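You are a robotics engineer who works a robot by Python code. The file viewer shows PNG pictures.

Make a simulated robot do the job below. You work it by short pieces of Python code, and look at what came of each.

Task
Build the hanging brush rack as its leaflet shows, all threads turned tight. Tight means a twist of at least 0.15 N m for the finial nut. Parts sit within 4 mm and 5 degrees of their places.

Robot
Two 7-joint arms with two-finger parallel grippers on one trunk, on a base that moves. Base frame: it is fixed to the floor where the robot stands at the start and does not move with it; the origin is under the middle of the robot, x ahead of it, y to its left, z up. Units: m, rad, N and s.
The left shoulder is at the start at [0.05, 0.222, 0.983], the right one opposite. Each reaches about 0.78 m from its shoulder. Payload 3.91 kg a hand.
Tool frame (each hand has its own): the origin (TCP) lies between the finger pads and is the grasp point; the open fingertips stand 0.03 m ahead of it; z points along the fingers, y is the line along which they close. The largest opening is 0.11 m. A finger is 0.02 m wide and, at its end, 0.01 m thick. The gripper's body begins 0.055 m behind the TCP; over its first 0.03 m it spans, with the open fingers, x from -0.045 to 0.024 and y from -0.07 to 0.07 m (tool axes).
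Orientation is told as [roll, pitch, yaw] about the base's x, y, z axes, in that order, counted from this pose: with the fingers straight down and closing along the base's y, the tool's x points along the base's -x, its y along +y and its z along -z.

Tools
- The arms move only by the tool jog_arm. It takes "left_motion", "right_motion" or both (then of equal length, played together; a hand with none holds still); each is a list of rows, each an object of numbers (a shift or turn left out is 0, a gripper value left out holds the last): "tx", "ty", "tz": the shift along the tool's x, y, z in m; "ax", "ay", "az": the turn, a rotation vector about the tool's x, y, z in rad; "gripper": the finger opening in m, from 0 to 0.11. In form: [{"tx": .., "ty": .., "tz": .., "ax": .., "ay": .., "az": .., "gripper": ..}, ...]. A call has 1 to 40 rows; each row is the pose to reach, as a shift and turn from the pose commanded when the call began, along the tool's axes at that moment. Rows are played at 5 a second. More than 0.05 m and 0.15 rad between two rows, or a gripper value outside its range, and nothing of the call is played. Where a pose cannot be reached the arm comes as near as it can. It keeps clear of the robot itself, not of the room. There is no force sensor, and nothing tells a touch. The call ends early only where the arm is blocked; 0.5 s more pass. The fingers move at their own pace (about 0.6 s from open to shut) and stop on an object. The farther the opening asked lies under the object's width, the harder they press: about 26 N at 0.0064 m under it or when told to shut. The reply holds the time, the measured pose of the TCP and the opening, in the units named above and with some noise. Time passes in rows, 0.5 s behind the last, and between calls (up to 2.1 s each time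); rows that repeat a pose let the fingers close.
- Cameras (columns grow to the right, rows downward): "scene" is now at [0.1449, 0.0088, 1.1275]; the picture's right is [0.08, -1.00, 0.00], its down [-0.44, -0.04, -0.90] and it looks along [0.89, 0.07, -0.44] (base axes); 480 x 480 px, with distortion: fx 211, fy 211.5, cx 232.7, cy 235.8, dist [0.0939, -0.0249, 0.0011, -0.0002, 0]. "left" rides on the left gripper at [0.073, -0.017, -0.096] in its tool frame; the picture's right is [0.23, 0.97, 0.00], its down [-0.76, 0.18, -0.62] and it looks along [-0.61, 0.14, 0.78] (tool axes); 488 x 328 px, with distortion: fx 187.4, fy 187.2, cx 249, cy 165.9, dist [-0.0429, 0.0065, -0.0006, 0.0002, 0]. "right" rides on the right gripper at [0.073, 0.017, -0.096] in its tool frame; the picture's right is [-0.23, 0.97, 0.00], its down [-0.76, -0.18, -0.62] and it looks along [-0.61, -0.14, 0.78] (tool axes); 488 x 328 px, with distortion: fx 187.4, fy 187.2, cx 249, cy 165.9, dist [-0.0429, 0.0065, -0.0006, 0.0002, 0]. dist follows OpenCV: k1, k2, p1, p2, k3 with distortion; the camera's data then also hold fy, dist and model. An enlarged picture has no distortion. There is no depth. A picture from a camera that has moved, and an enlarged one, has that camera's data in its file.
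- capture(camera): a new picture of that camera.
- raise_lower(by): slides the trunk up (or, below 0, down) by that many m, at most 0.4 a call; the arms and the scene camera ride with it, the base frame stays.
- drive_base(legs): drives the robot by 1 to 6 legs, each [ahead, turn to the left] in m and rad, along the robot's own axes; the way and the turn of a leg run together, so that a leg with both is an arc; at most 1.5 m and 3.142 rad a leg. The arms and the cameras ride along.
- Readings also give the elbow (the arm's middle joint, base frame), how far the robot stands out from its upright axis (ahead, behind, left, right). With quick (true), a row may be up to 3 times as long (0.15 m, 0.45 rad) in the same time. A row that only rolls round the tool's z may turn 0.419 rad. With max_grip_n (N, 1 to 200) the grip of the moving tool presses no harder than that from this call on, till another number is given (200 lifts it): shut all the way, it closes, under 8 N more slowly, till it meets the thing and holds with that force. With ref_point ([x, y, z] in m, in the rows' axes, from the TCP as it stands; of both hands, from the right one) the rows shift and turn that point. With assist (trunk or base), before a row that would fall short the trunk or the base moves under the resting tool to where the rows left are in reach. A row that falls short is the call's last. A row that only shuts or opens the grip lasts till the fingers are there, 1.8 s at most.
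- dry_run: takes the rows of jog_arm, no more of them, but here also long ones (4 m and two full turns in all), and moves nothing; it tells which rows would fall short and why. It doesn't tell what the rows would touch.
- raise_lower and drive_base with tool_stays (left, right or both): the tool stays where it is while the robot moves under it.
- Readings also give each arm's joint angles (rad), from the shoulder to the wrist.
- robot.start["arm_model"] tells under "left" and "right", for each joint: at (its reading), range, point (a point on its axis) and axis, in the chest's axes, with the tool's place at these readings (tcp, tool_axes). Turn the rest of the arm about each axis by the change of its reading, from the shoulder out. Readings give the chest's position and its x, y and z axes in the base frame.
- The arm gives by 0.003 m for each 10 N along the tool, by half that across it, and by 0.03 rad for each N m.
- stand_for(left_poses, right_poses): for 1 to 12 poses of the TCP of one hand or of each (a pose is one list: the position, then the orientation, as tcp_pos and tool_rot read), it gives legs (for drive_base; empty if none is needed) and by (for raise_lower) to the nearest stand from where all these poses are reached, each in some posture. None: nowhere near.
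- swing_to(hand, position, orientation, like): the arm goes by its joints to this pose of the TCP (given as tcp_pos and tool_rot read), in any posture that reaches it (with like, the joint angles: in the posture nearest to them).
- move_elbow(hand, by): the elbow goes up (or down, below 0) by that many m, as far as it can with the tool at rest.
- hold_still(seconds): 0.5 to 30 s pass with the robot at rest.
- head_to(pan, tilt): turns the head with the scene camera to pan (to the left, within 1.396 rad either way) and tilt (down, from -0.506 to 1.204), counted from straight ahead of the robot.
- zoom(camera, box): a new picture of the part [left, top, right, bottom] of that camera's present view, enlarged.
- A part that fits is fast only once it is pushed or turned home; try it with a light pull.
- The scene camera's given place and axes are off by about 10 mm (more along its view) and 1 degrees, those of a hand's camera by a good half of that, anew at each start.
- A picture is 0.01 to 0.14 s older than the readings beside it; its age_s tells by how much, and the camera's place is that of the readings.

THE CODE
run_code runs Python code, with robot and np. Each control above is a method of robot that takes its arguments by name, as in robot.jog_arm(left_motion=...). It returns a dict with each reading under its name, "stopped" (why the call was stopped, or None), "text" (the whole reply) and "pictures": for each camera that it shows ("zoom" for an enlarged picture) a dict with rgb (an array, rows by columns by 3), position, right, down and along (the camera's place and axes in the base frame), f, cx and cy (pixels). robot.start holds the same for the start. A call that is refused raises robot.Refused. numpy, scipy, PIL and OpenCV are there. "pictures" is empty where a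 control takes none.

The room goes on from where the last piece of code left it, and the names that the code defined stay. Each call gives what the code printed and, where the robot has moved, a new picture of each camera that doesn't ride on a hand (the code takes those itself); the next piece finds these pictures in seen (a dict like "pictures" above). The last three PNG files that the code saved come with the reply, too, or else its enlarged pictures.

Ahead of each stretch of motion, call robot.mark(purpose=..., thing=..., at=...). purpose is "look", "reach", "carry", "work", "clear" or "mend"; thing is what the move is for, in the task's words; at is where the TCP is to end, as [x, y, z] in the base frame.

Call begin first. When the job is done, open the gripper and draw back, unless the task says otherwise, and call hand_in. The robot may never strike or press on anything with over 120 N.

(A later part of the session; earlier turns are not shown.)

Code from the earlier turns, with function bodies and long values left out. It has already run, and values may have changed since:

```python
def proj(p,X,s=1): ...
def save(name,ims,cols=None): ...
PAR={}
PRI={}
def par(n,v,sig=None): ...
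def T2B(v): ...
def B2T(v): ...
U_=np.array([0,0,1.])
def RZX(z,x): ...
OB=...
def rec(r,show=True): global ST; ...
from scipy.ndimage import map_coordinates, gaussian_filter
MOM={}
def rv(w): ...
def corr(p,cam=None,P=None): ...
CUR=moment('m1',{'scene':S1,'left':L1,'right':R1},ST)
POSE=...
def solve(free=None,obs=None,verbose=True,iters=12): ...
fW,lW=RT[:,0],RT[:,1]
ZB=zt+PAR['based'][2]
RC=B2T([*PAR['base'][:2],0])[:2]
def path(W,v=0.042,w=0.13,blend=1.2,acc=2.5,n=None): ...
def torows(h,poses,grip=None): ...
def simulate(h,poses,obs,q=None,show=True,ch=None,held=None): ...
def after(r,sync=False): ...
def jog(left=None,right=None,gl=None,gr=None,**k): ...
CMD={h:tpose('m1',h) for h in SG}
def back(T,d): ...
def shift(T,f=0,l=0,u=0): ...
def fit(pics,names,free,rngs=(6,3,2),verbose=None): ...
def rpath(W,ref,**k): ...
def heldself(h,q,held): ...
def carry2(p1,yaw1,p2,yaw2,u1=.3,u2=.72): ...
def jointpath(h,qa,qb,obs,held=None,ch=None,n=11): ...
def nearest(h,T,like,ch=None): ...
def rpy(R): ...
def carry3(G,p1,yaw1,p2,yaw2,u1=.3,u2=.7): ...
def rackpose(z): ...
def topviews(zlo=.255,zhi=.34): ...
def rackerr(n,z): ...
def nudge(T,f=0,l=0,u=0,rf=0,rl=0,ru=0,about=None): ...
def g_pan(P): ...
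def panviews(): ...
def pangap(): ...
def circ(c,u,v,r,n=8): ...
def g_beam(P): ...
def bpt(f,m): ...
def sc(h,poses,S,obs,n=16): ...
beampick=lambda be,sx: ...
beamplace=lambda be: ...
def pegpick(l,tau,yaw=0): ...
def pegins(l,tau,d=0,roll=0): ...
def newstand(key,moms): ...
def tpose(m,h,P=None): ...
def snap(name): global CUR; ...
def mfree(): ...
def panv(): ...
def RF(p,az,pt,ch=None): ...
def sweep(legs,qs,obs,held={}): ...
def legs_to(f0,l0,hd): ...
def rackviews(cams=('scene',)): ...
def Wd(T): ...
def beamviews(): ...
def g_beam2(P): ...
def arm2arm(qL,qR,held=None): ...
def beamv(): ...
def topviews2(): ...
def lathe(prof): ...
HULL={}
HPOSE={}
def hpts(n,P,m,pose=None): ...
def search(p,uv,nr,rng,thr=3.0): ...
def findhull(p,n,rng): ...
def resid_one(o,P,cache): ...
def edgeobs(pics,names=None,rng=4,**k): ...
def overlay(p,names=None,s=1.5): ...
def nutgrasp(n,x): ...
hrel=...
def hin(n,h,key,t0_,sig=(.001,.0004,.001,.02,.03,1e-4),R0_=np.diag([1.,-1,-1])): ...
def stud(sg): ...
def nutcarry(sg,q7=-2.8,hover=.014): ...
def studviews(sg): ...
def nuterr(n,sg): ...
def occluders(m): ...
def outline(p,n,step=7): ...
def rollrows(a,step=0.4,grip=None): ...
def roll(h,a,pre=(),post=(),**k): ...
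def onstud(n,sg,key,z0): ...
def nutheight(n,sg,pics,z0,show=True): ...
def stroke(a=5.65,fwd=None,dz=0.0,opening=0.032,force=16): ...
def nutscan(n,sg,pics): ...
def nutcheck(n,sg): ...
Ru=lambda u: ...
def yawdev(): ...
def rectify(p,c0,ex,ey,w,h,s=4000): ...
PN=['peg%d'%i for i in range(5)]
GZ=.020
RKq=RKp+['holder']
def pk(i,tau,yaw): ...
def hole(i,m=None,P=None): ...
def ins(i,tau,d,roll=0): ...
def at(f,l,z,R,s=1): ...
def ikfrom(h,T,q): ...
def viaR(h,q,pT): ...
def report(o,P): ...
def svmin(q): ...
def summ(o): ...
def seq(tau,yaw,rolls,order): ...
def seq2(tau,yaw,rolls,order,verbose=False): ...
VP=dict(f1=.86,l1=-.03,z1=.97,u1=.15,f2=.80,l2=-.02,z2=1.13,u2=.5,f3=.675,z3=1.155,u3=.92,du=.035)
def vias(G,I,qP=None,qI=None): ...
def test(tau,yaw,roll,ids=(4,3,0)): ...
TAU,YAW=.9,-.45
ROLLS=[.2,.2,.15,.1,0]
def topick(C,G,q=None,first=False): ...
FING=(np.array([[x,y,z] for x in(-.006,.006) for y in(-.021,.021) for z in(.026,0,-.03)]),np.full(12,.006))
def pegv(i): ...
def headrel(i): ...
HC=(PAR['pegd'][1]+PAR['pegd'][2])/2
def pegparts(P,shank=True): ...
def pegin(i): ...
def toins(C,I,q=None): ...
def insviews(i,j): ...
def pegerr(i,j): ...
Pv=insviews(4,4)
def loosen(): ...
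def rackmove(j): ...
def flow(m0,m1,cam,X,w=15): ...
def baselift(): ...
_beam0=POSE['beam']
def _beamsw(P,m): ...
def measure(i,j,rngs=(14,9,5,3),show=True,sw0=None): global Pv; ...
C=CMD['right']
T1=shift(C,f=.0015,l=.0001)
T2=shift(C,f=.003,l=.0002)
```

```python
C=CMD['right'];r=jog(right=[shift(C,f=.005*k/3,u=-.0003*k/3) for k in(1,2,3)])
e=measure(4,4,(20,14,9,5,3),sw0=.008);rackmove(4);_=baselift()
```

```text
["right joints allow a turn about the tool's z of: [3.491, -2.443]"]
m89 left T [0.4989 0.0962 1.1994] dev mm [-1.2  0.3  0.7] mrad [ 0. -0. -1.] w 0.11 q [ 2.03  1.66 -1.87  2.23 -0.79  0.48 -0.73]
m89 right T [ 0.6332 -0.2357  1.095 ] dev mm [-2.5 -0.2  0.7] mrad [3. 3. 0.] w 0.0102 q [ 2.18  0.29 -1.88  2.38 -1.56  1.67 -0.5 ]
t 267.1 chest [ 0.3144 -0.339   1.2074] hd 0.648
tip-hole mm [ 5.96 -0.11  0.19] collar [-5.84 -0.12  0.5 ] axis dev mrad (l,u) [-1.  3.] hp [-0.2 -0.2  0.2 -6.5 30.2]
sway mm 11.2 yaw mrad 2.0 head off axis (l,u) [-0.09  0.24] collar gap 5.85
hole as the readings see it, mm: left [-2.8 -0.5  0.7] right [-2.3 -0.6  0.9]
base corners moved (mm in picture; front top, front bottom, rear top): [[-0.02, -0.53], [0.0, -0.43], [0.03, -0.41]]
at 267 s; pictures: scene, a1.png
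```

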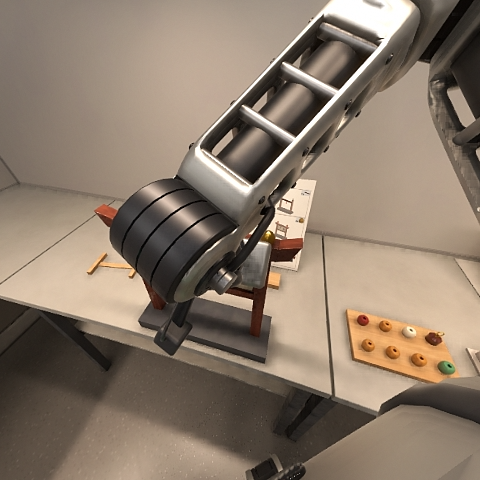

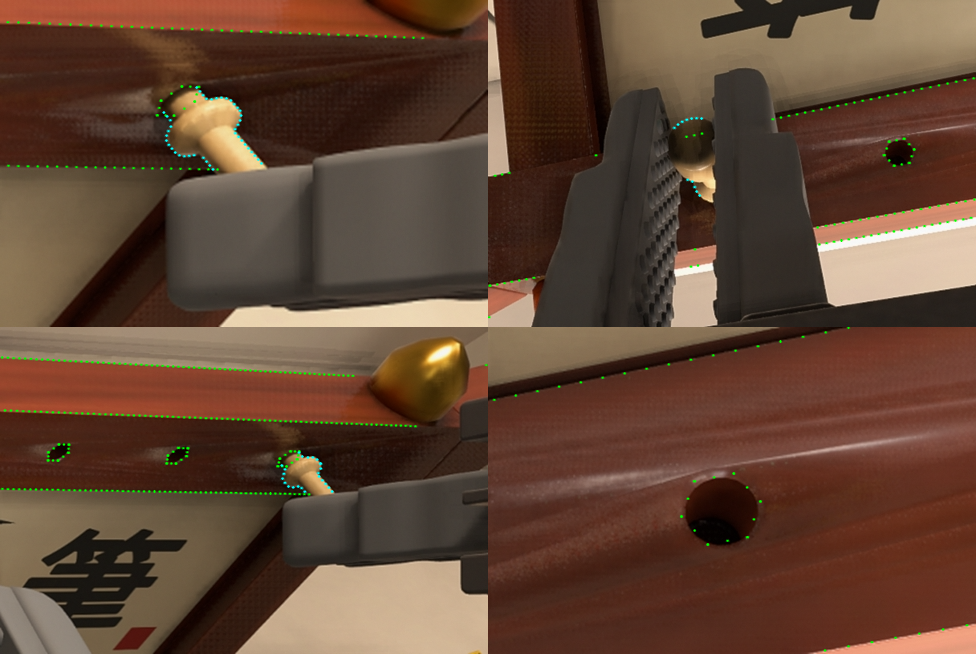

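```python
C=CMD['right'];r=jog(right=[shift(C,f=.0015),shift(C,f=.003)])
e=measure(4,4,(20,14,9,5,3),sw0=.012);rackmove(4);_=baselift()
```

```text
["right joints allow a turn about the tool's z of: [3.491, -2.443]"]
m90 left T [0.4987 0.0961 1.1994] dev mm [-1.4  0.3  0.7] mrad [ 0. -0.  0.] w 0.11 q [ 2.03  1.66 -1.87  2.23 -0.79  0.48 -0.73]
m90 right T [ 0.637  -0.235   1.0957] dev mm [-1.7  0.5  1.3] mrad [3. 2. 0.] w 0.0102 q [ 2.18  0.3  -1.88  2.38 -1.57  1.67 -0.52]
t 267.8 chest [ 0.3142 -0.339   1.2074] hd 0.648
tip-hole mm [ 6.95 -0.2  -0.04] collar [-4.85 -0.2   0.3 ] axis dev mrad (l,u) [-2.  6.] hp [-0.2 -0.2  0.4 -4.7 33.7]
sway mm 12.8 yaw mrad 2.1 head off axis (l,u) [-0.13 -0.04] collar gap 4.86
hole as the readings see it, mm: left [-1.6 -0.5  0.8] right [-0.9  0.1  1.6]
base corners moved (mm in picture; front top, front bottom, rear top): [[-0.03, -0.76], [-0.02, -0.53], [-0.01, -0.48]]
at 268 s; pictures: scene, a1.png
```

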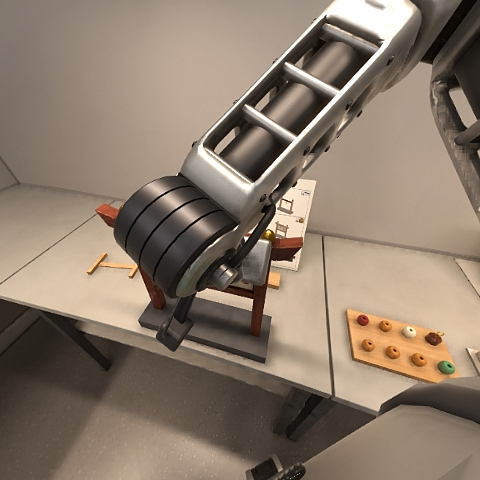

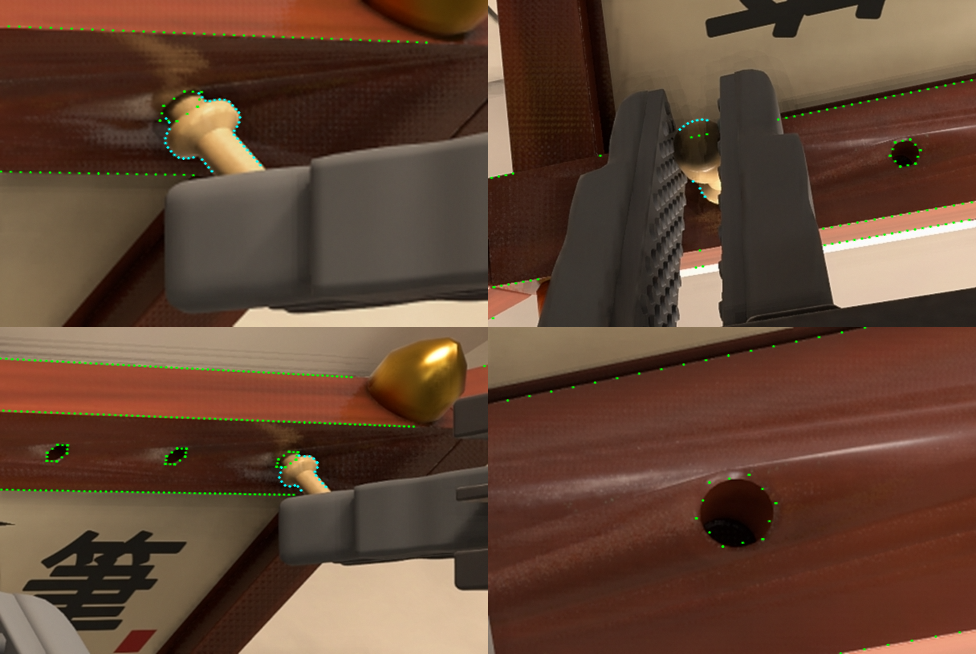

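```python
C=CMD['right'];Tg=shift(C,f=-.0128,u=-.0014)
robot.mark(purpose='clear',thing='first peg',at=[float(x) for x in Tg[0]])
Pr=path([C,Tg],v=.005,acc=1.5);r=jog(right=Pr+[Tg],gr={len(Pr):0.030})
def inhole(i,j,gap):
    key='ip%d'%i;par(key,[gap,0,0,0,0],[.004,.0002,.0002,.03,.03])
    def fn(P,m):
        c,a=hole(j,m,P);e=P[key];R=RZX(-a,U_)@rv(np.array([e[3],e[4],0]));return c+R[:,2]*e[0]+lW*e[1]+U_*e[2],R
    HPOSE['peg%d'%i]=fn;HULL['peg%d'%i]=lambda P:pegparts(P,False)
inhole(4,4,.0048)
def standing(ij,sw0=0.,rngs=(20,14,9,5,3),show=True):
    global Pv
    k='sw'+CUR
    if k not in PAR: par(k,[sw0/.285,0],[.03,.004])
    for c in('right','left'): PRI[CUR+c][1][:3]=.001;PRI[CUR+c][1][3:]=.002
    Pv=insviews(*ij[-1]);fit(Pv,['beam']+['peg%d'%i for i,j in ij],['ip%d'%i for i,j in ij]+[k],rngs,verbose=False)
    print('sway mm',round(PAR[k][0]*285,1),{i:(PAR['ip%d'%i]*1e3).round(1) for i,j in ij})
    if show: save('a1',[overlay(p,['beam']+['peg%d'%i for i,j in ij],1) for p in Pv[:4]],2)
standing([(4,4)]);rackmove(4);_=baselift()
```

```text
["right joints allow a turn about the tool's z of: [3.491, -2.443]"]
m91 left T [0.5006 0.096  1.1989] dev mm [0.5 0.2 0.2] mrad [-0.  0. -0.] w 0.11 q [ 2.03  1.66 -1.87  2.23 -0.79  0.48 -0.73]
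m91 right T [ 0.6259 -0.2353  1.0929] dev mm [-0.   0.2 -0.1] mrad [ 4. -3.  0.] w 0.0297 q [ 2.18  0.25 -1.86  2.39 -1.54  1.68 -0.46]
t 269.3 chest [ 0.3171 -0.3396  1.2078] hd 0.648
sway mm 2.9 {4: array([  4.9,  -0.1,   0. ,   0.6, -28.3])}
hole as the readings see it, mm: left [-2.3 -0.2  0.5] right [-1.7 -0.6  0.6]
base corners moved (mm in picture; front top, front bottom, rear top): [[0.01, -0.15], [0.03, -0.14], [0.02, -0.24]]
at 269 s; pictures: scene, a1.png
```

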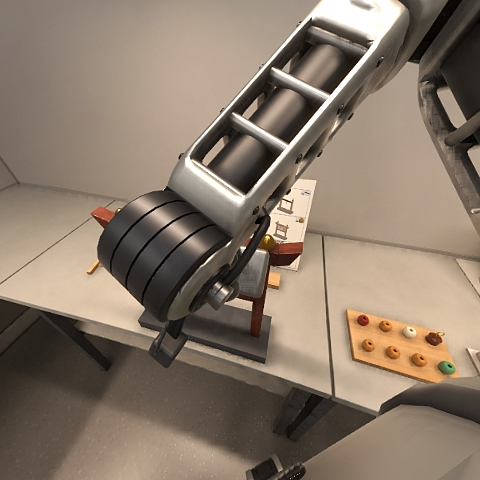

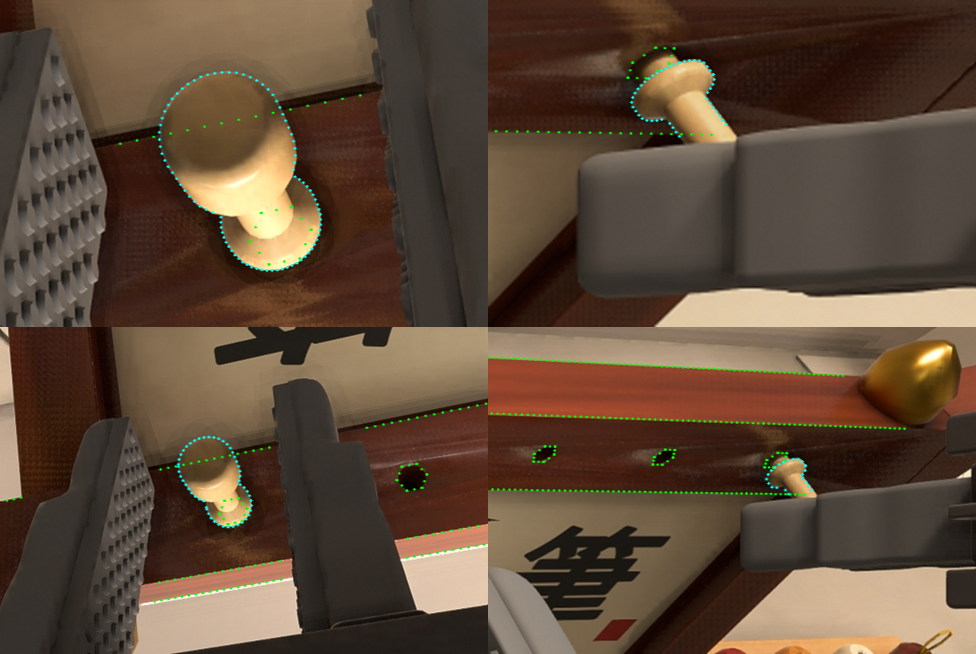

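```python
def topick(C,G,q=None):
    H=shift(back(G,.026),u=.002)
    W=[C,(*shift(C,u=.045,f=-.006),.7)]+vias(G,C,qI=q)[::-1]
    return path(W+[(*shift(H,u=.04,f=-.002),1),(*H,.6)],w=.143)
OB['beam0']=(np.array([.6825,-.145,1.0785]),np.array([.0135,.19,.0155]),np.eye(3))
OB['nutR']=(np.array([.6825,-.28,1.106]),np.array([.013,.013,.0125]),np.eye(3));OB['nutL']=(np.array([.6825,-.01,1.106]),np.array([.013,.013,.0125]),np.eye(3))
OB['hornR']=(np.array([.6825,-.32,1.09]),np.array([.0135,.02,.02]),np.eye(3));OB['hornL']=(np.array([.6825,.03,1.09]),np.array([.0135,.02,.02]),np.eye(3))
RKf=[k for k in RKq if k!='beam']+['beam0','nutR','nutL','hornR','hornL']
def gopick(i,name,yaw):
    q=np.array(ST['right_joint angles']);G=pk(i,TAU,yaw);P1=topick(CMD['right'],G,q)
    o=simulate('right',P1+[G],RKq,show=False);print(summ(o),o[-1][0].round(2),'L',round(min(arm2arm(np.array(ST['left_joint angles']),x[0]) for x in o),3))
    of=simulate('right',P1,RKf,show=False,held=FING);print('fingers',[round(float(x[3]),3) for x in of])
    d=robot.dry_run(right_motion=torows('right',P1+[G]))['text'];print(d)
    assert 'every row' in d and summ(o)['cl'][0]>.02 and summ(of)['cl'][0]>.008
    robot.mark(purpose='reach',thing=name,at=[float(x) for x in G[0]])
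    r=jog(right=P1);assert not r['stopped']
    Pv=pegv(i);fit(Pv[:1],['peg%d'%i],['peg%d'%i],(14,9,5,3),verbose=False);print(headrel(i))
    save('a1',[overlay(p,PN[:i+1],1) for p in Pv])
for n in PN[:4]: PRI[n]=(PAR[n].copy(),np.array([.0007,.0007]))
gopick(3,'second peg',-.42)
```

```text
{'n': 26, 'err': 0, 'cl': (0.034, 'self', 2), 'sv': 0.19, 'dq': 0.17, 'jm': 0.0, 'L': 8.9} [ 0.87  0.91 -1.52  1.57 -2.86  0.28  0.97] L 0.198
fingers [0.016, 0.015, 0.015, 0.009, 0.009, 0.012, 0.016, 0.025, 0.03, 0.041, 0.041, 0.042, 0.047, 0.054, 0.058, 0.051, 0.046, 0.045, 0.04, 0.047, 0.055, 0.068, 0.053, 0.036, 0.03]
every row is in reach
["right joints allow a turn about the tool's z of: [3.84, -4.014]"]
m92 left T [0.5004 0.0961 1.1988] dev mm [0.4 0.3 0.1] mrad [-1.  1. -1.] w 0.11 q [ 2.02  1.66 -1.87  2.23 -0.79  0.48 -0.73]
m92 right T [ 0.8581 -0.2079  0.8384] dev mm [1.9 2.8 0.7] mrad [ 1. -3.  2.] w 0.0297 q [ 0.81  0.99 -1.43  1.68 -2.76  0.32  0.84]
t 274.8 chest [ 0.3171 -0.3396  1.208 ] hd 0.648
(array([-0.0044, -0.0009,  0.046 ]), array([ 0.7847,  0.0023, -0.6199]))
at 275 s; pictures: scene, a1.png
```

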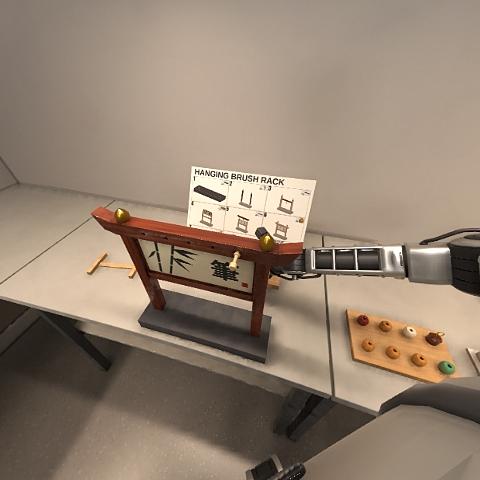

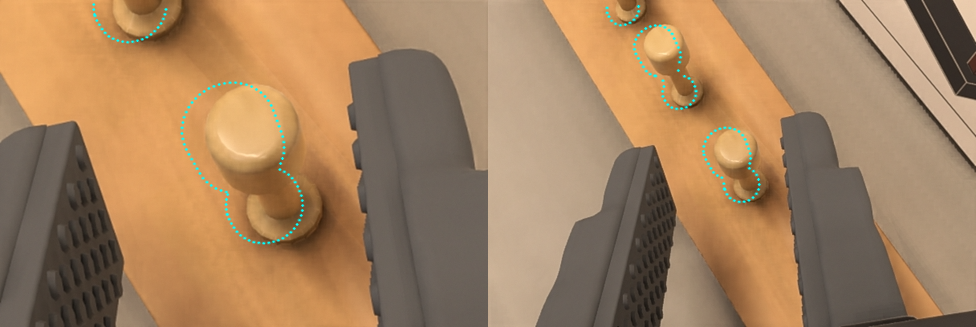

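```python
print((PAR['mSB3']*1e3).round(1),PRI['mSB3'],(PAR[CUR+'right']*1e3).round(1))
def coarse(p,n,key,R=.005,st=.0005):
    if 'sm' not in p: p['sm']=gaussian_filter(p['rgb'].astype(np.float32),(0.7,0.7,0))
    O=outline(p,n,5);a,b,t,u,nr=map(np.array,zip(*O));c=corr(p);X=np.concatenate(hpts(n,PAR,p['m']));X=X[a]*(1-t[:,None])+X[b]*t[:,None];best=(-1,None)
    for dx in np.arange(-R,R+1e-9,st):
        for dy in np.arange(-R,R+1e-9,st):
            uv=proj(c,X+[dx,dy,0]);g=[np.stack([map_coordinates(p['sm'][...,k],[(uv+d*nr)[:,1],(uv+d*nr)[:,0]],order=1,mode='nearest') for k in range(3)],1) for d in(-3,3)]
            s=np.sqrt(np.linalg.norm(g[0]-g[1],axis=1)).mean()
            if s>best[0]: best=(s,np.array([dx,dy]))
    PAR[key]=PAR[key]+best[1];PRI[key]=(PAR[key].copy(),np.array([.002,.002]));return best
def locate(i):
    global Pv
    Pv=pegv(i);n='peg%d'%i;PAR[CUR+'right'][:]=0;b=coarse(Pv[0],n,n)
    for rg in(6,4,3): solve(free=[n],obs=edgeobs(Pv[:1],[n],rg),verbose=False)
    print('shift mm',(b[1]*1e3).round(1),'peg at',B2T(np.r_[PAR[n],0])[:2].round(4),'head in tool mm',(headrel(i)[0]*1e3).round(1))
    save('a1',[overlay(p,PN[:i+1],1) for p in Pv])
locate(3)
```

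```text
[ 1.4  0.1  0.1  0.2 -0.1 -0.5] (array([0., 0., 0., 0., 0., 0.]), array([0.003 , 0.003 , 0.0005, 0.001 , 0.001 , 0.005 ])) [0.  0.  0.1 0.1 0.1 0. ]
shift mm [ 2.5 -1.5] peg at [ 0.8745 -0.1796] head in tool mm [-4.9  2.  45.2]
at 275 s; pictures: a1.png
```

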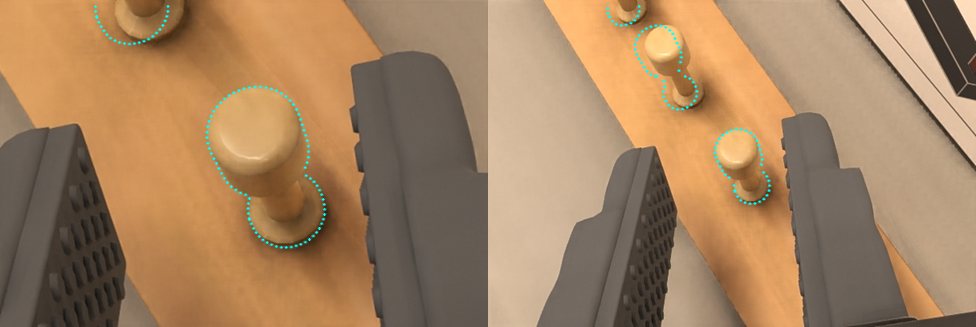

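```python
def grab(i):
    C=CMD['right'];e=headrel(i)[0]-[-.001,0,GZ];Tg=(C[0]+C[1]@(e*[1,.85,1]),C[1])
    r=jog(right=path([C,Tg],v=.014,acc=1.5));locate(i)
    e=headrel(i)[0]-[0,0,GZ];assert abs(e[0])<.004 and abs(e[2])<.004 and abs(e[1])<.003
    Tg=(CMD['right'][0]+CMD['right'][1][:,1]*e[1]*.8,CMD['right'][1])
    if abs(e[1])>.0007: r=jog(right=[Tg,Tg],gr={0:.02,1:0.0})
    else: r=robot.jog_arm(right_motion=[{'gripper':0.0}]);after(r)
    pegin(i);Pv=pegv(i);save('a2',[overlay(p,PN[:i+1],1) for p in Pv])
grab(3)
```

```text
["right joints allow a turn about the tool's z of: [3.84, -4.014]"]
m93 left T [0.5005 0.0959 1.1984] dev mm [ 0.4  0.1 -0.3] mrad [-1.  1. -2.] w 0.11 q [ 2.03  1.66 -1.87  2.23 -0.79  0.48 -0.72]
m93 right T [ 0.8656 -0.1958  0.8198] dev mm [ 0.8 -0.2  0.8] mrad [ 1. -2.  2.] w 0.0297 q [ 0.73  0.91 -1.32  1.58 -2.66  0.31  0.67]
t 275.9 chest [ 0.3171 -0.3396  1.2061] hd 0.648
shift mm [-0.5 -0. ] peg at [ 0.874  -0.1797] head in tool mm [ 0.8 -0.3 22.4]
["right joints allow a turn about the tool's z of: [3.84, -4.014]"]
m94 left T [0.5005 0.096  1.1984] dev mm [ 0.5  0.2 -0.3] mrad [0. 1. 0.] w 0.11 q [ 2.03  1.66 -1.87  2.23 -0.79  0.48 -0.72]
m94 right T [ 0.8656 -0.1958  0.8199] dev mm [ 0.9 -0.2  0.8] mrad [ 1. -3.  1.] w 0.0104 q [ 0.73  0.91 -1.32  1.58 -2.66  0.31  0.67]
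t 276.5 chest [ 0.3171 -0.3395  1.2062] hd 0.648
at 277 s; pictures: scene, a1.png, a2.png
```

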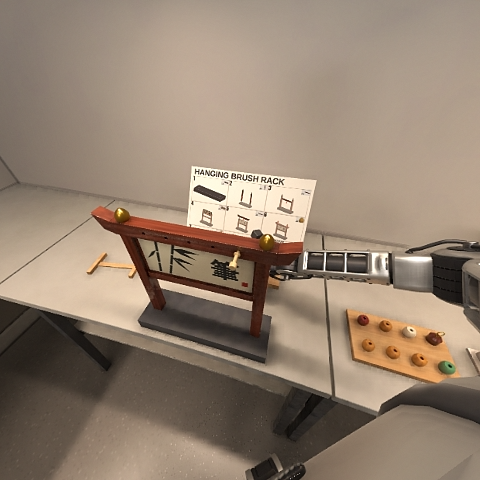

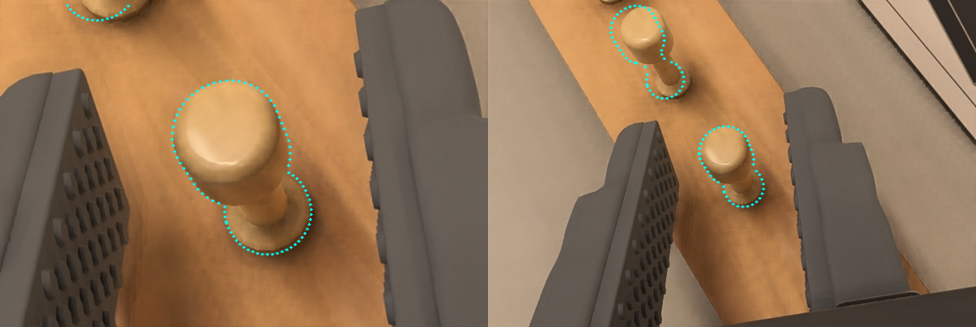

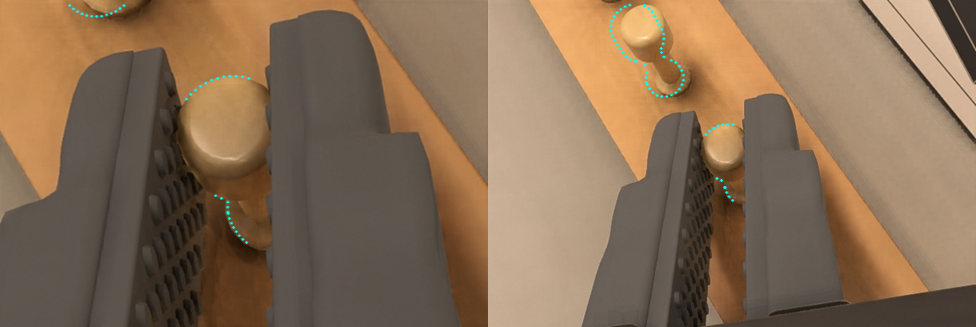

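```python
PAR['mSB3'][:]=0;PRI['mSB3'][1][:]=1e-6
def toins(C,I,q=None):
    I0=shift(I,f=-.009)
    return path([C,(*shift(C,u=.04),.4)]+vias(C,I,qP=q)+[(*shift(I0,f=-.002,u=VP['du']),.8),(*I0,.5),(*I,.12)],w=.143)
HOFF=np.array([.0005,-.0008,.0008])
def goins(i,j,name):
    q=np.array(ST['right_joint angles']);I=ins(j,TAU,.019,ROLLS[j]);e=headrel(i)[0]-[0,0,GZ];I=(I[0]-I[1]@e+T2B(HOFF),I[1])
    P2=toins(CMD['right'],I,q);o=simulate('right',P2,RKq,show=False);a2=round(min(arm2arm(np.array(ST['left_joint angles']),x[0]) for x in o),3);print(summ(o),o[-1][0].round(2),'L',a2)
    t,R=hrel('peg%d'%i,'right');tip=t-R[:,2]*.009;H=(np.r_[FING[0]*[1,.55,1],[tip]],np.r_[FING[1],.003])
    of=simulate('right',P2,RKf,show=False,held=H);print('tip',[round(float(x[3]),3) for x in of])
    print([B2T(T[0]).round(4) for T in P2[-5:]])
    d=robot.dry_run(right_motion=torows('right',P2))['text'];print(d)
    assert 'every row' in d and summ(o)['cl'][0]>.015 and min(x[3] for x in of[3:])>.004 and a2>.03
    robot.mark(purpose='carry',thing=name,at=[float(x) for x in shift(I,f=.013)[0]])
    r=jog(right=P2);assert not r['stopped']
    return measure(i,j,(20,14,9,5,3),sw0=.002)
e=goins(3,3,'second peg')
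```

```text
{'n': 29, 'err': 0, 'cl': (0.034, 'self', 23), 'sv': 0.19, 'dq': 0.13, 'jm': 0.05, 'L': 7.8} [ 1.9   0.2  -1.65  2.28 -1.71  1.93 -0.45] L 0.159
tip [-0.009, 0.002, 0.021, 0.047, 0.065, 0.054, 0.048, 0.045, 0.05, 0.051, 0.056, 0.059, 0.054, 0.047, 0.043, 0.043, 0.047, 0.035, 0.028, 0.025, 0.022, 0.022, 0.021, 0.014, 0.012, 0.012, 0.009, 0.006, 0.005]
[array([ 0.6066, -0.1926,  1.115 ]), array([ 0.6062, -0.1926,  1.1045]), array([ 0.609 , -0.1926,  1.0986]), array([ 0.6115, -0.1926,  1.0966]), array([ 0.6124, -0.1926,  1.096 ])]
every row is in reach
["right joints allow a turn about the tool's z of: [3.316, -2.443]"]
m95 left T [0.5003 0.0962 1.1986] dev mm [ 0.3  0.3 -0.1] mrad [-0.  1.  1.] w 0.11 q [ 2.03  1.66 -1.88  2.23 -0.79  0.48 -0.72]
m95 right T [ 0.6116 -0.1926  1.0962] dev mm [-0.7  0.   0.1] mrad [1. 5. 0.] w 0.0103 q [ 2.15  0.16 -1.82  2.28 -1.59  1.67 -0.43]
t 282.6 chest [ 0.3163 -0.3392  1.2071] hd 0.648
tip-hole mm [-7.1  -0.84 -0.12] collar [-18.9   -0.75  -0.27] axis dev mrad (l,u) [-4.  7.] hp [-0.3 -0.2  0.7  6.6 -6.4]
sway mm 1.2 yaw mrad -3.6 head off axis (l,u) [-0.72 -0.34] collar gap 18.9
at 283 s; pictures: scene, a1.png
```

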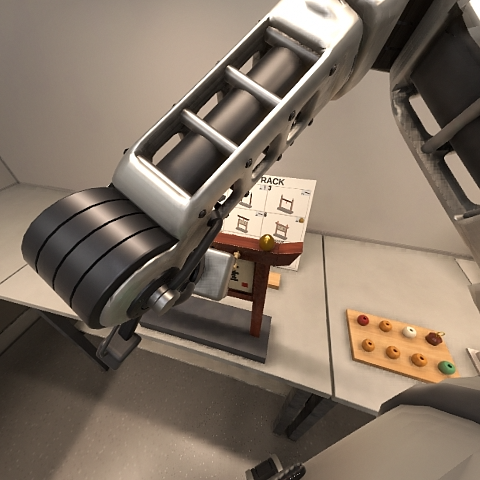

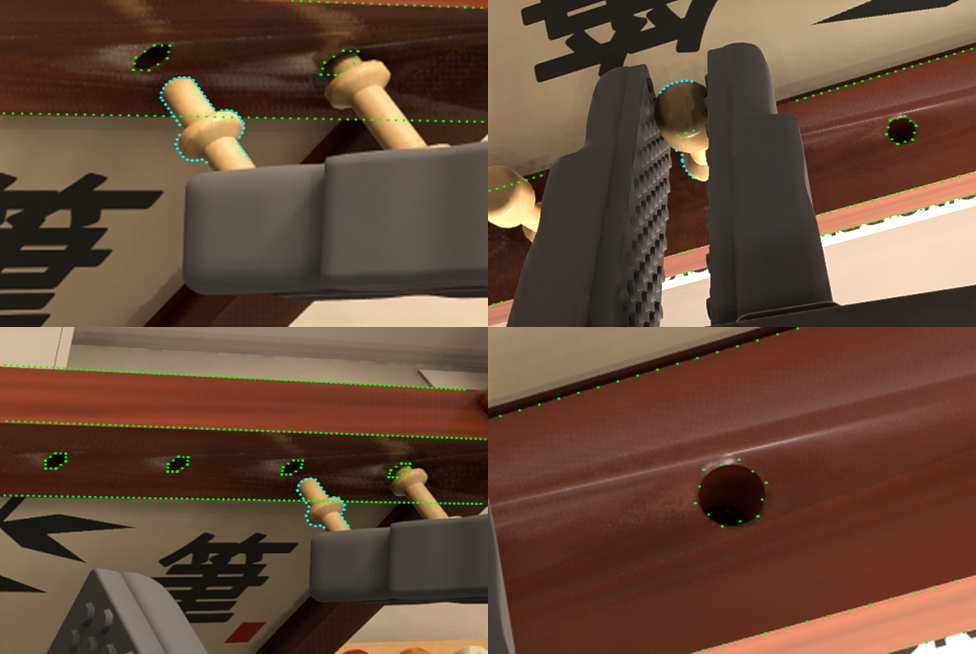

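```python
C=CMD['right'];r=jog(right=[shift(C,f=.003,l=.0004,u=.0002),shift(C,f=.0056,l=.0004,u=.0002)])
e=measure(3,3,sw0=.0012)
```

```text
["right joints allow a turn about the tool's z of: [3.491, -2.443]"]
m96 left T [0.5003 0.0962 1.1987] dev mm [ 0.2  0.4 -0.1] mrad [-0.  1.  1.] w 0.11 q [ 2.03  1.66 -1.88  2.23 -0.79  0.48 -0.72]
m96 right T [ 0.618  -0.1921  1.0977] dev mm [0.1 0.1 1.5] mrad [ 3. -2. -0.] w 0.0103 q [ 2.15  0.18 -1.83  2.28 -1.61  1.67 -0.44]
t 283.3 chest [ 0.3162 -0.3392  1.2071] hd 0.648
tip-hole mm [-0.95 -0.32  1.69] collar [-12.75  -0.23   1.45] axis dev mrad (l,u) [-4. 16.] hp [-0.2 -0.1  0.5  6.3 -8.3]
sway mm 1.4 yaw mrad -3.3 head off axis (l,u) [-0.17  1.09] collar gap 12.75
at 283 s; pictures: scene, a1.png
```

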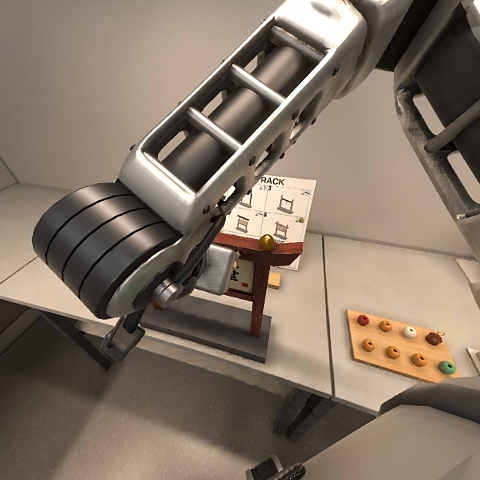

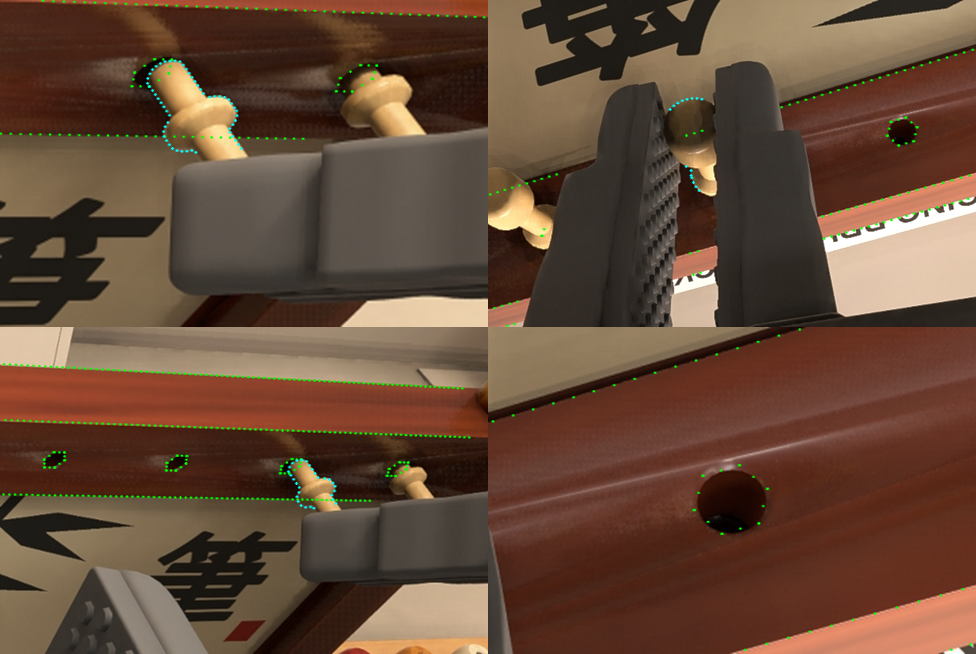

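```python
C=CMD['right'];r=jog(right=[shift(C,f=.0003,l=.0002,u=-.0012)])
e=measure(3,3,sw0=.0012)
```

```text
["right joints allow a turn about the tool's z of: [3.491, -2.443]"]
m97 left T [0.5004 0.0962 1.1987] dev mm [ 0.3  0.3 -0.1] mrad [0. 1. 1.] w 0.11 q [ 2.03  1.66 -1.88  2.23 -0.79  0.48 -0.72]
m97 right T [ 0.6179 -0.1917  1.0965] dev mm [-0.3  0.3  1.4] mrad [ 3. -4. -1.] w 0.0103 q [ 2.15  0.18 -1.83  2.28 -1.61  1.67 -0.44]
t 283.7 chest [ 0.3163 -0.3392  1.2071] hd 0.648
tip-hole mm [-0.87 -0.35  0.72] collar [-12.67  -0.27   0.47] axis dev mrad (l,u) [-3. 17.] hp [-0.2 -0.1  0.5  5.8 -6.4]
sway mm 1.5 yaw mrad -3.8 head off axis (l,u) [-0.23  0.09] collar gap 12.67
at 284 s; pictures: scene, a1.png
```

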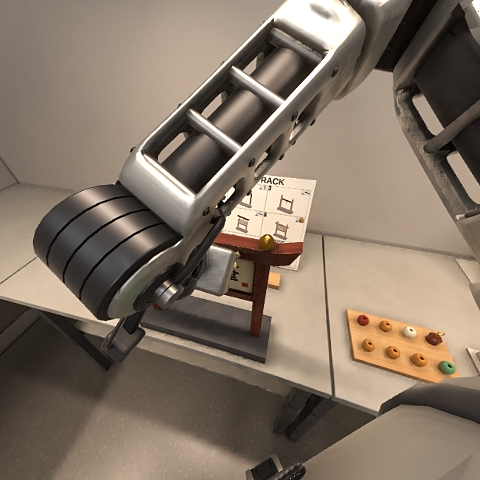

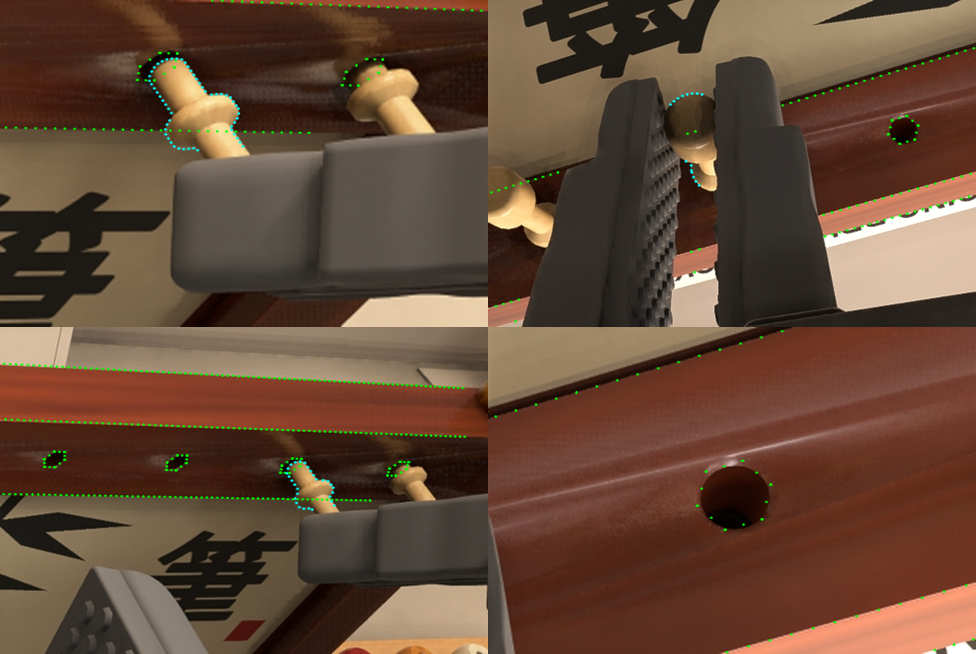

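```python
robot.mark(purpose='work',thing='second peg',at=[float(x) for x in shift(CMD['right'],f=.014)[0]])
C=CMD['right'];T1=shift(C,f=.0005,l=.00025,u=-.0006)
r=jog(right=[T1,shift(T1,f=.0017),shift(T1,f=.0036,u=.0001),shift(T1,f=.0055,u=.0003)])
e=measure(3,3,(20,14,9,5,3),sw0=.004)
```

```text
["right joints allow a turn about the tool's z of: [3.491, -2.443]"]
m98 left T [0.5003 0.0962 1.1987] dev mm [ 0.2  0.4 -0.1] mrad [-0.  1.  1.] w 0.11 q [ 2.03  1.66 -1.88  2.23 -0.79  0.48 -0.72]
m98 right T [ 0.6245 -0.1918  1.0963] dev mm [ 0.3 -0.   1.5] mrad [ 3. -2.  1.] w 0.0104 q [ 2.15  0.19 -1.85  2.28 -1.63  1.66 -0.46]
t 284.9 chest [ 0.3162 -0.3392  1.2071] hd 0.648
tip-hole mm [1.23 0.07 0.24] collar [-10.56   0.2   -0.25] axis dev mrad (l,u) [-7. 50.] hp [ -0.1  -0.1   0.3   8.6 -29.6]
sway mm 5.2 yaw mrad -3.5 head off axis (l,u) [ 0.36 -1.63] collar gap 10.56
at 285 s; pictures: scene, a1.png
```

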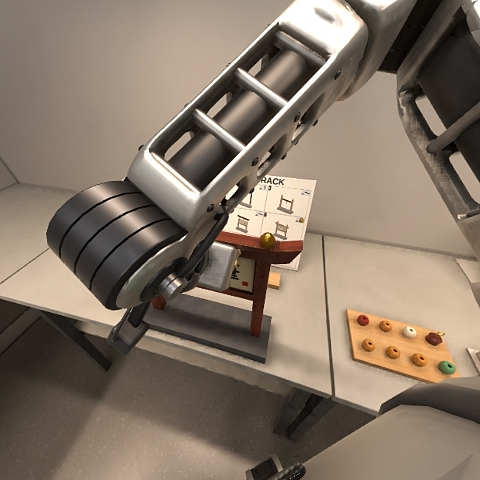

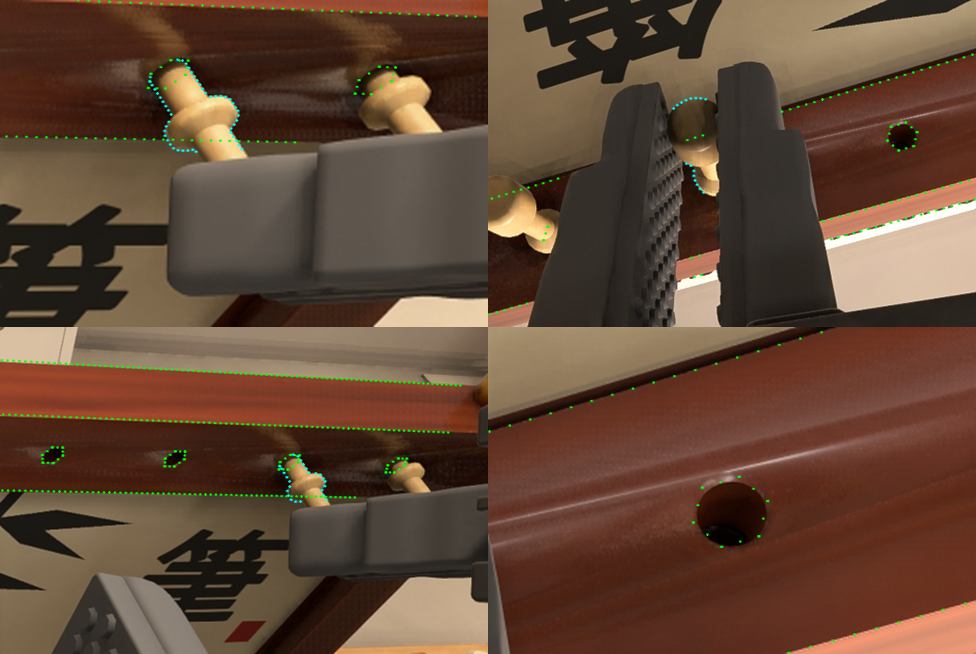

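```python
def pushin(i,j,d,du,dl=0):
    C=CMD['right'];n=4
    r=jog(right=[shift(C,f=d*(k/n)**1.15,l=dl,u=du*min(1,k/1.6)+.0006*k/n) for k in range(1,n+1)])
    e=measure(i,j,(20,14,9,5,3),sw0=.009);_=baselift();return e
e=pushin(3,3,.0092,.0013,-.0002)
```

```text
["right joints allow a turn about the tool's z of: [3.491, -2.443]"]
m99 left T [0.5    0.096  1.1989] dev mm [-0.1  0.2  0.1] mrad [-0. -0. -1.] w 0.11 q [ 2.03  1.66 -1.88  2.23 -0.79  0.48 -0.72]
m99 right T [ 0.6321 -0.1922  1.097 ] dev mm [-1.4 -0.2  0.3] mrad [3. 2. 1.] w 0.0103 q [ 2.15  0.22 -1.86  2.28 -1.64  1.66 -0.49]
t 285.9 chest [ 0.3159 -0.3394  1.2071] hd 0.648
tip-hole mm [5.36 0.01 0.27] collar [-6.44  0.05  0.19] axis dev mrad (l,u) [-2. 29.] hp [-0.3 -0.1  0.4  3.7  3.5]
sway mm 9.0 yaw mrad -0.5 head off axis (l,u) [ 0.11 -0.7 ] collar gap 6.44
base corners moved (mm in picture; front top, front bottom, rear top): [[-0.21, -0.97], [-0.23, -0.91], [-0.2, -0.71]]
at 286 s; pictures: scene, a1.png
```

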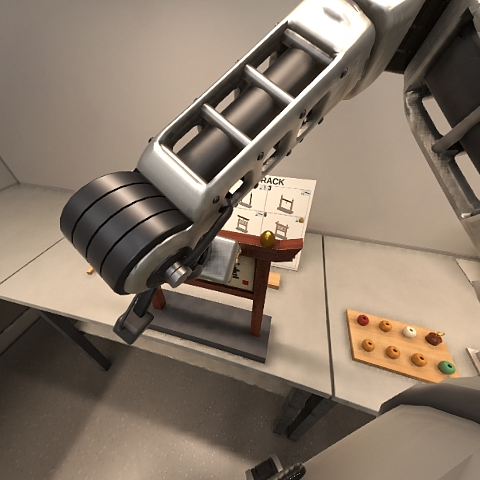

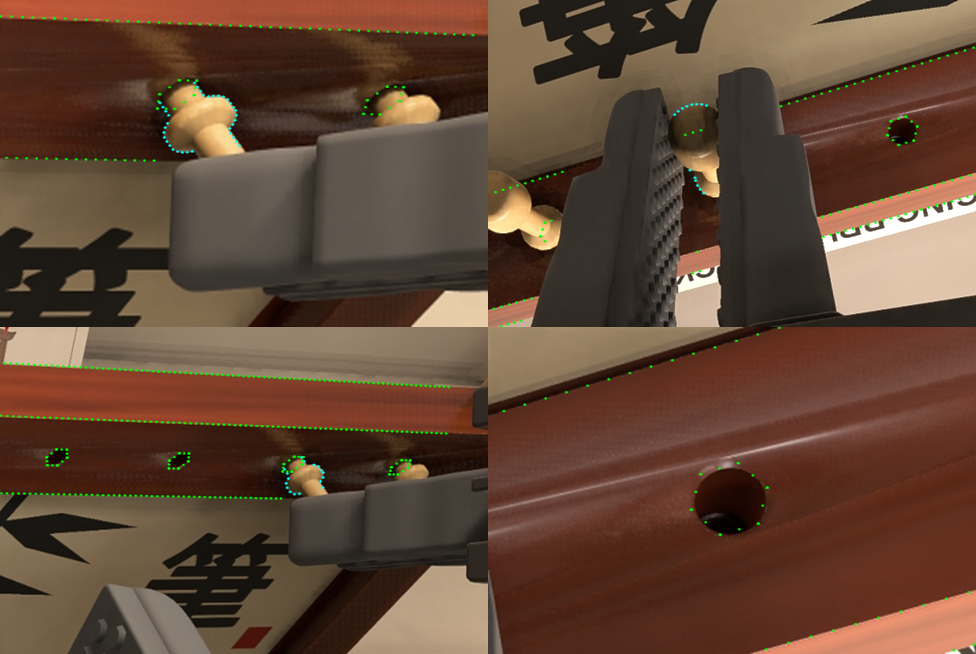

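```python
DONE=[(4,4)]
def letgo(i,j,name):
    t,R=HPOSE['peg%d'%i](PAR,CUR);c,a=hole(j);gap=float((c-t)@a);sw=PAR['sw'+CUR][0]*.285-.0013
    d=t+R[:,2]*HC-c;d-=a*(d@a);C=CMD['right'];dev=B2T(MOM[CUR]['right'][0]-C[0])
    Tg=shift(C,f=-sw+dev[0],u=-sw*.045/.285-d[2]*.7)
    robot.mark(purpose='clear',thing=name,at=[float(x) for x in Tg[0]])
    Pr=path([C,Tg],v=.005,acc=1.2);r=jog(right=Pr+[Tg],gr={len(Pr):0.030})
    inhole(i,j,gap);DONE.append((i,j));standing(DONE[-2:],sw0=.0015)
letgo(3,3,'second peg')
```

```text
["right joints allow a turn about the tool's z of: [3.491, -2.443]"]
m100 left T [0.5003 0.0961 1.1987] dev mm [ 0.3  0.3 -0. ] mrad [-0.  0.  1.] w 0.11 q [ 2.03  1.66 -1.88  2.23 -0.79  0.48 -0.72]
m100 right T [ 0.6247 -0.1919  1.0969] dev mm [0.4 0.  1. ] mrad [ 3. -2. -2.] w 0.0294 q [ 2.15  0.2  -1.84  2.27 -1.62  1.67 -0.46]
t 287.1 chest [ 0.3163 -0.3392  1.2071] hd 0.648
sway mm 1.4 {4: array([  2.7,  -0.2,   0. ,  54.7, -62. ]), 3: array([ 6.5, -0.1,  0.1, -7.9, -6. ])}
at 287 s; pictures: scene, a1.png
```

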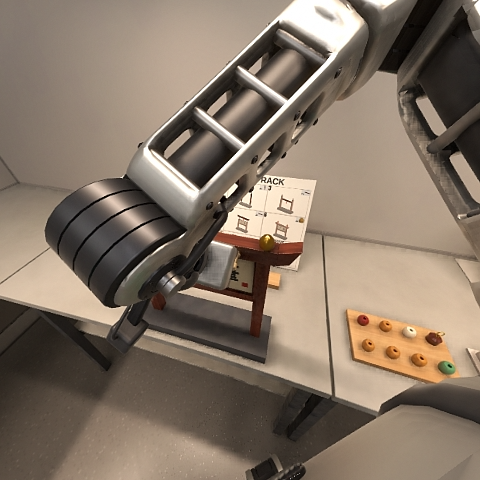

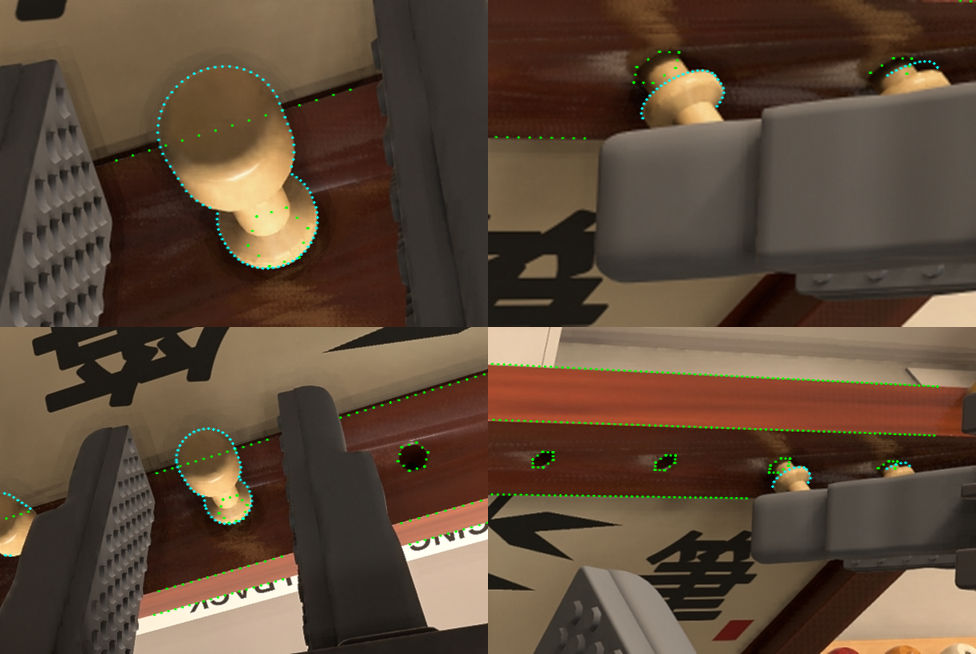

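```python
PAR['ip4'][:]=[.0049,0,0,0,0]
for n in PN[:3]: PAR[n]=PAR[n]+T2B([.0004,-.0015,0])[:2]
def gopick(i,name,yaw):
    q=np.array(ST['right_joint angles']);G=pk(i,TAU,yaw);P1=topick(CMD['right'],G,q)
    o=simulate('right',P1+[G],RKq,show=False);a2=round(min(arm2arm(np.array(ST['left_joint angles']),x[0]) for x in o),3);print(summ(o),o[-1][0].round(2),'L',a2)
    of=simulate('right',P1,RKf,show=False,held=FING);print('fingers',summ(of)['cl'])
    d=robot.dry_run(right_motion=torows('right',P1+[G]))['text'];print(d)
    assert 'every row' in d and summ(o)['cl'][0]>.02 and summ(of)['cl'][0]>.006 and a2>.03
    robot.mark(purpose='reach',thing=name,at=[float(x) for x in G[0]])
    r=jog(right=P1);assert not r['stopped']
    locate(i)
gopick(2,'third peg',-.42)
```

```text
{'n': 25, 'err': 0, 'cl': (0.039, 'beam', 8), 'sv': 0.21, 'dq': 0.15, 'jm': 0.03, 'L': 8.1} [ 0.95  0.8  -1.58  1.48 -2.83  0.31  0.99] L 0.163
fingers (0.017, 'beam0', 0)
every row is in reach
["right joints allow a turn about the tool's z of: [3.665, -4.014]"]
m101 left T [0.5002 0.0961 1.1986] dev mm [ 0.1  0.3 -0.2] mrad [-1.  1.  1.] w 0.11 q [ 2.03  1.66 -1.87  2.23 -0.79  0.48 -0.72]
m101 right T [ 0.8585 -0.1719  0.8393] dev mm [0.5 0.2 1.9] mrad [-3.  2.  4.] w 0.0294 q [ 0.84  0.89 -1.41  1.61 -2.68  0.38  0.76]
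t 292.4 chest [ 0.316  -0.3391  1.2065] hd 0.648
shift mm [-1. -0.] peg at [ 0.8716 -0.1391] head in tool mm [-3.4 -1.2 47.9]
at 292 s; pictures: scene, a1.png
```

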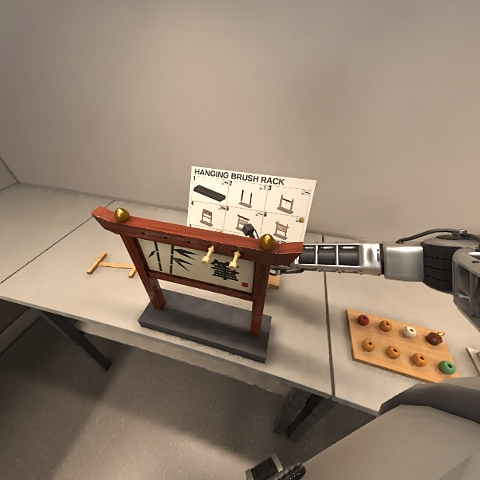

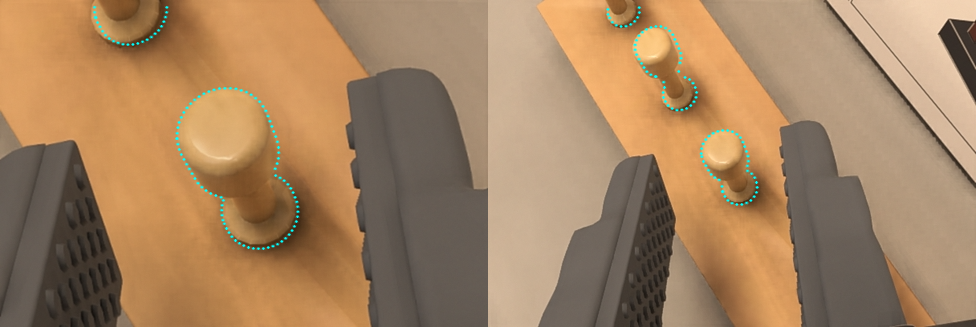

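```python
grab(2)
assert .009<ST['right_width']<.012
HOFF=np.array([.0005,-.0003,.0002])
e=goins(2,2,'third peg')
```

```text
["right joints allow a turn about the tool's z of: [3.665, -4.014]"]
m102 left T [0.5002 0.0961 1.1988] dev mm [0.1 0.2 0. ] mrad [-0.  1.  1.] w 0.11 q [ 2.03  1.66 -1.87  2.23 -0.79  0.48 -0.72]
m102 right T [ 0.8648 -0.1537  0.8191] dev mm [-0.6 -0.6  0.9] mrad [-4.  0.  3.] w 0.0294 q [ 0.77  0.79 -1.32  1.49 -2.62  0.36  0.62]
t 293.7 chest [ 0.316  -0.3391  1.2063] hd 0.648
shift mm [-0.   0.5] peg at [ 0.8717 -0.1391] head in tool mm [ 0.5  0.4 20.3]
["right joints allow a turn about the tool's z of: [3.665, -4.014]"]
m103 left T [0.5002 0.0962 1.1987] dev mm [ 0.2  0.3 -0.1] mrad [-0.  1.  1.] w 0.11 q [ 2.03  1.66 -1.87  2.23 -0.79  0.48 -0.72]
m103 right T [ 0.865  -0.1533  0.8198] dev mm [-0.3 -0.2  1.5] mrad [-3. -0.  4.] w 0.0104 q [ 0.78  0.79 -1.32  1.49 -2.62  0.36  0.62]
t 294.3 chest [ 0.3161 -0.339   1.2063] hd 0.648
{'n': 28, 'err': 0, 'cl': (0.041, 'beam', 15), 'sv': 0.2, 'dq': 0.13, 'jm': 0.1, 'L': 7.3} [ 1.88  0.13 -1.67  2.14 -1.79  1.89 -0.5 ] L 0.119
tip [-0.009, 0.001, 0.021, 0.047, 0.059, 0.052, 0.048, 0.047, 0.055, 0.057, 0.061, 0.066, 0.066, 0.06, 0.057, 0.056, 0.042, 0.031, 0.026, 0.022, 0.02, 0.023, 0.014, 0.011, 0.011, 0.009, 0.006, 0.005]
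[array([ 0.6075, -0.1476,  1.1124]), array([ 0.6068, -0.1476,  1.1017]), array([ 0.6095, -0.1476,  1.0957]), array([ 0.612 , -0.1476,  1.0937]), array([ 0.6128, -0.1476,  1.0931])]
every row is in reach
["right joints allow a turn about the tool's z of: [3.491, -2.443]"]
m104 left T [0.5006 0.0963 1.199 ] dev mm [0.5 0.5 0.3] mrad [0. 0. 2.] w 0.11 q [ 2.03  1.66 -1.88  2.23 -0.79  0.48 -0.73]
m104 right T [ 0.6127 -0.1467  1.0957] dev mm [-0.1  0.9  2.5] mrad [ 4. -0. -1.] w 0.0103 q [ 2.06  0.1  -1.8   2.13 -1.69  1.7  -0.46]
t 300.1 chest [ 0.3172 -0.3391  1.2091] hd 0.648
tip-hole mm [-6.68  1.71  0.98] collar [-18.47   1.53   0.81] axis dev mrad (l,u) [19. 10.] hp [ -0.1  -0.2   0.7 -17.3  -5.4]
sway mm 1.5 yaw mrad -2.5 head off axis (l,u) [1.   0.63] collar gap 18.47
at 300 s; pictures: scene, a2.png, a1.png
```

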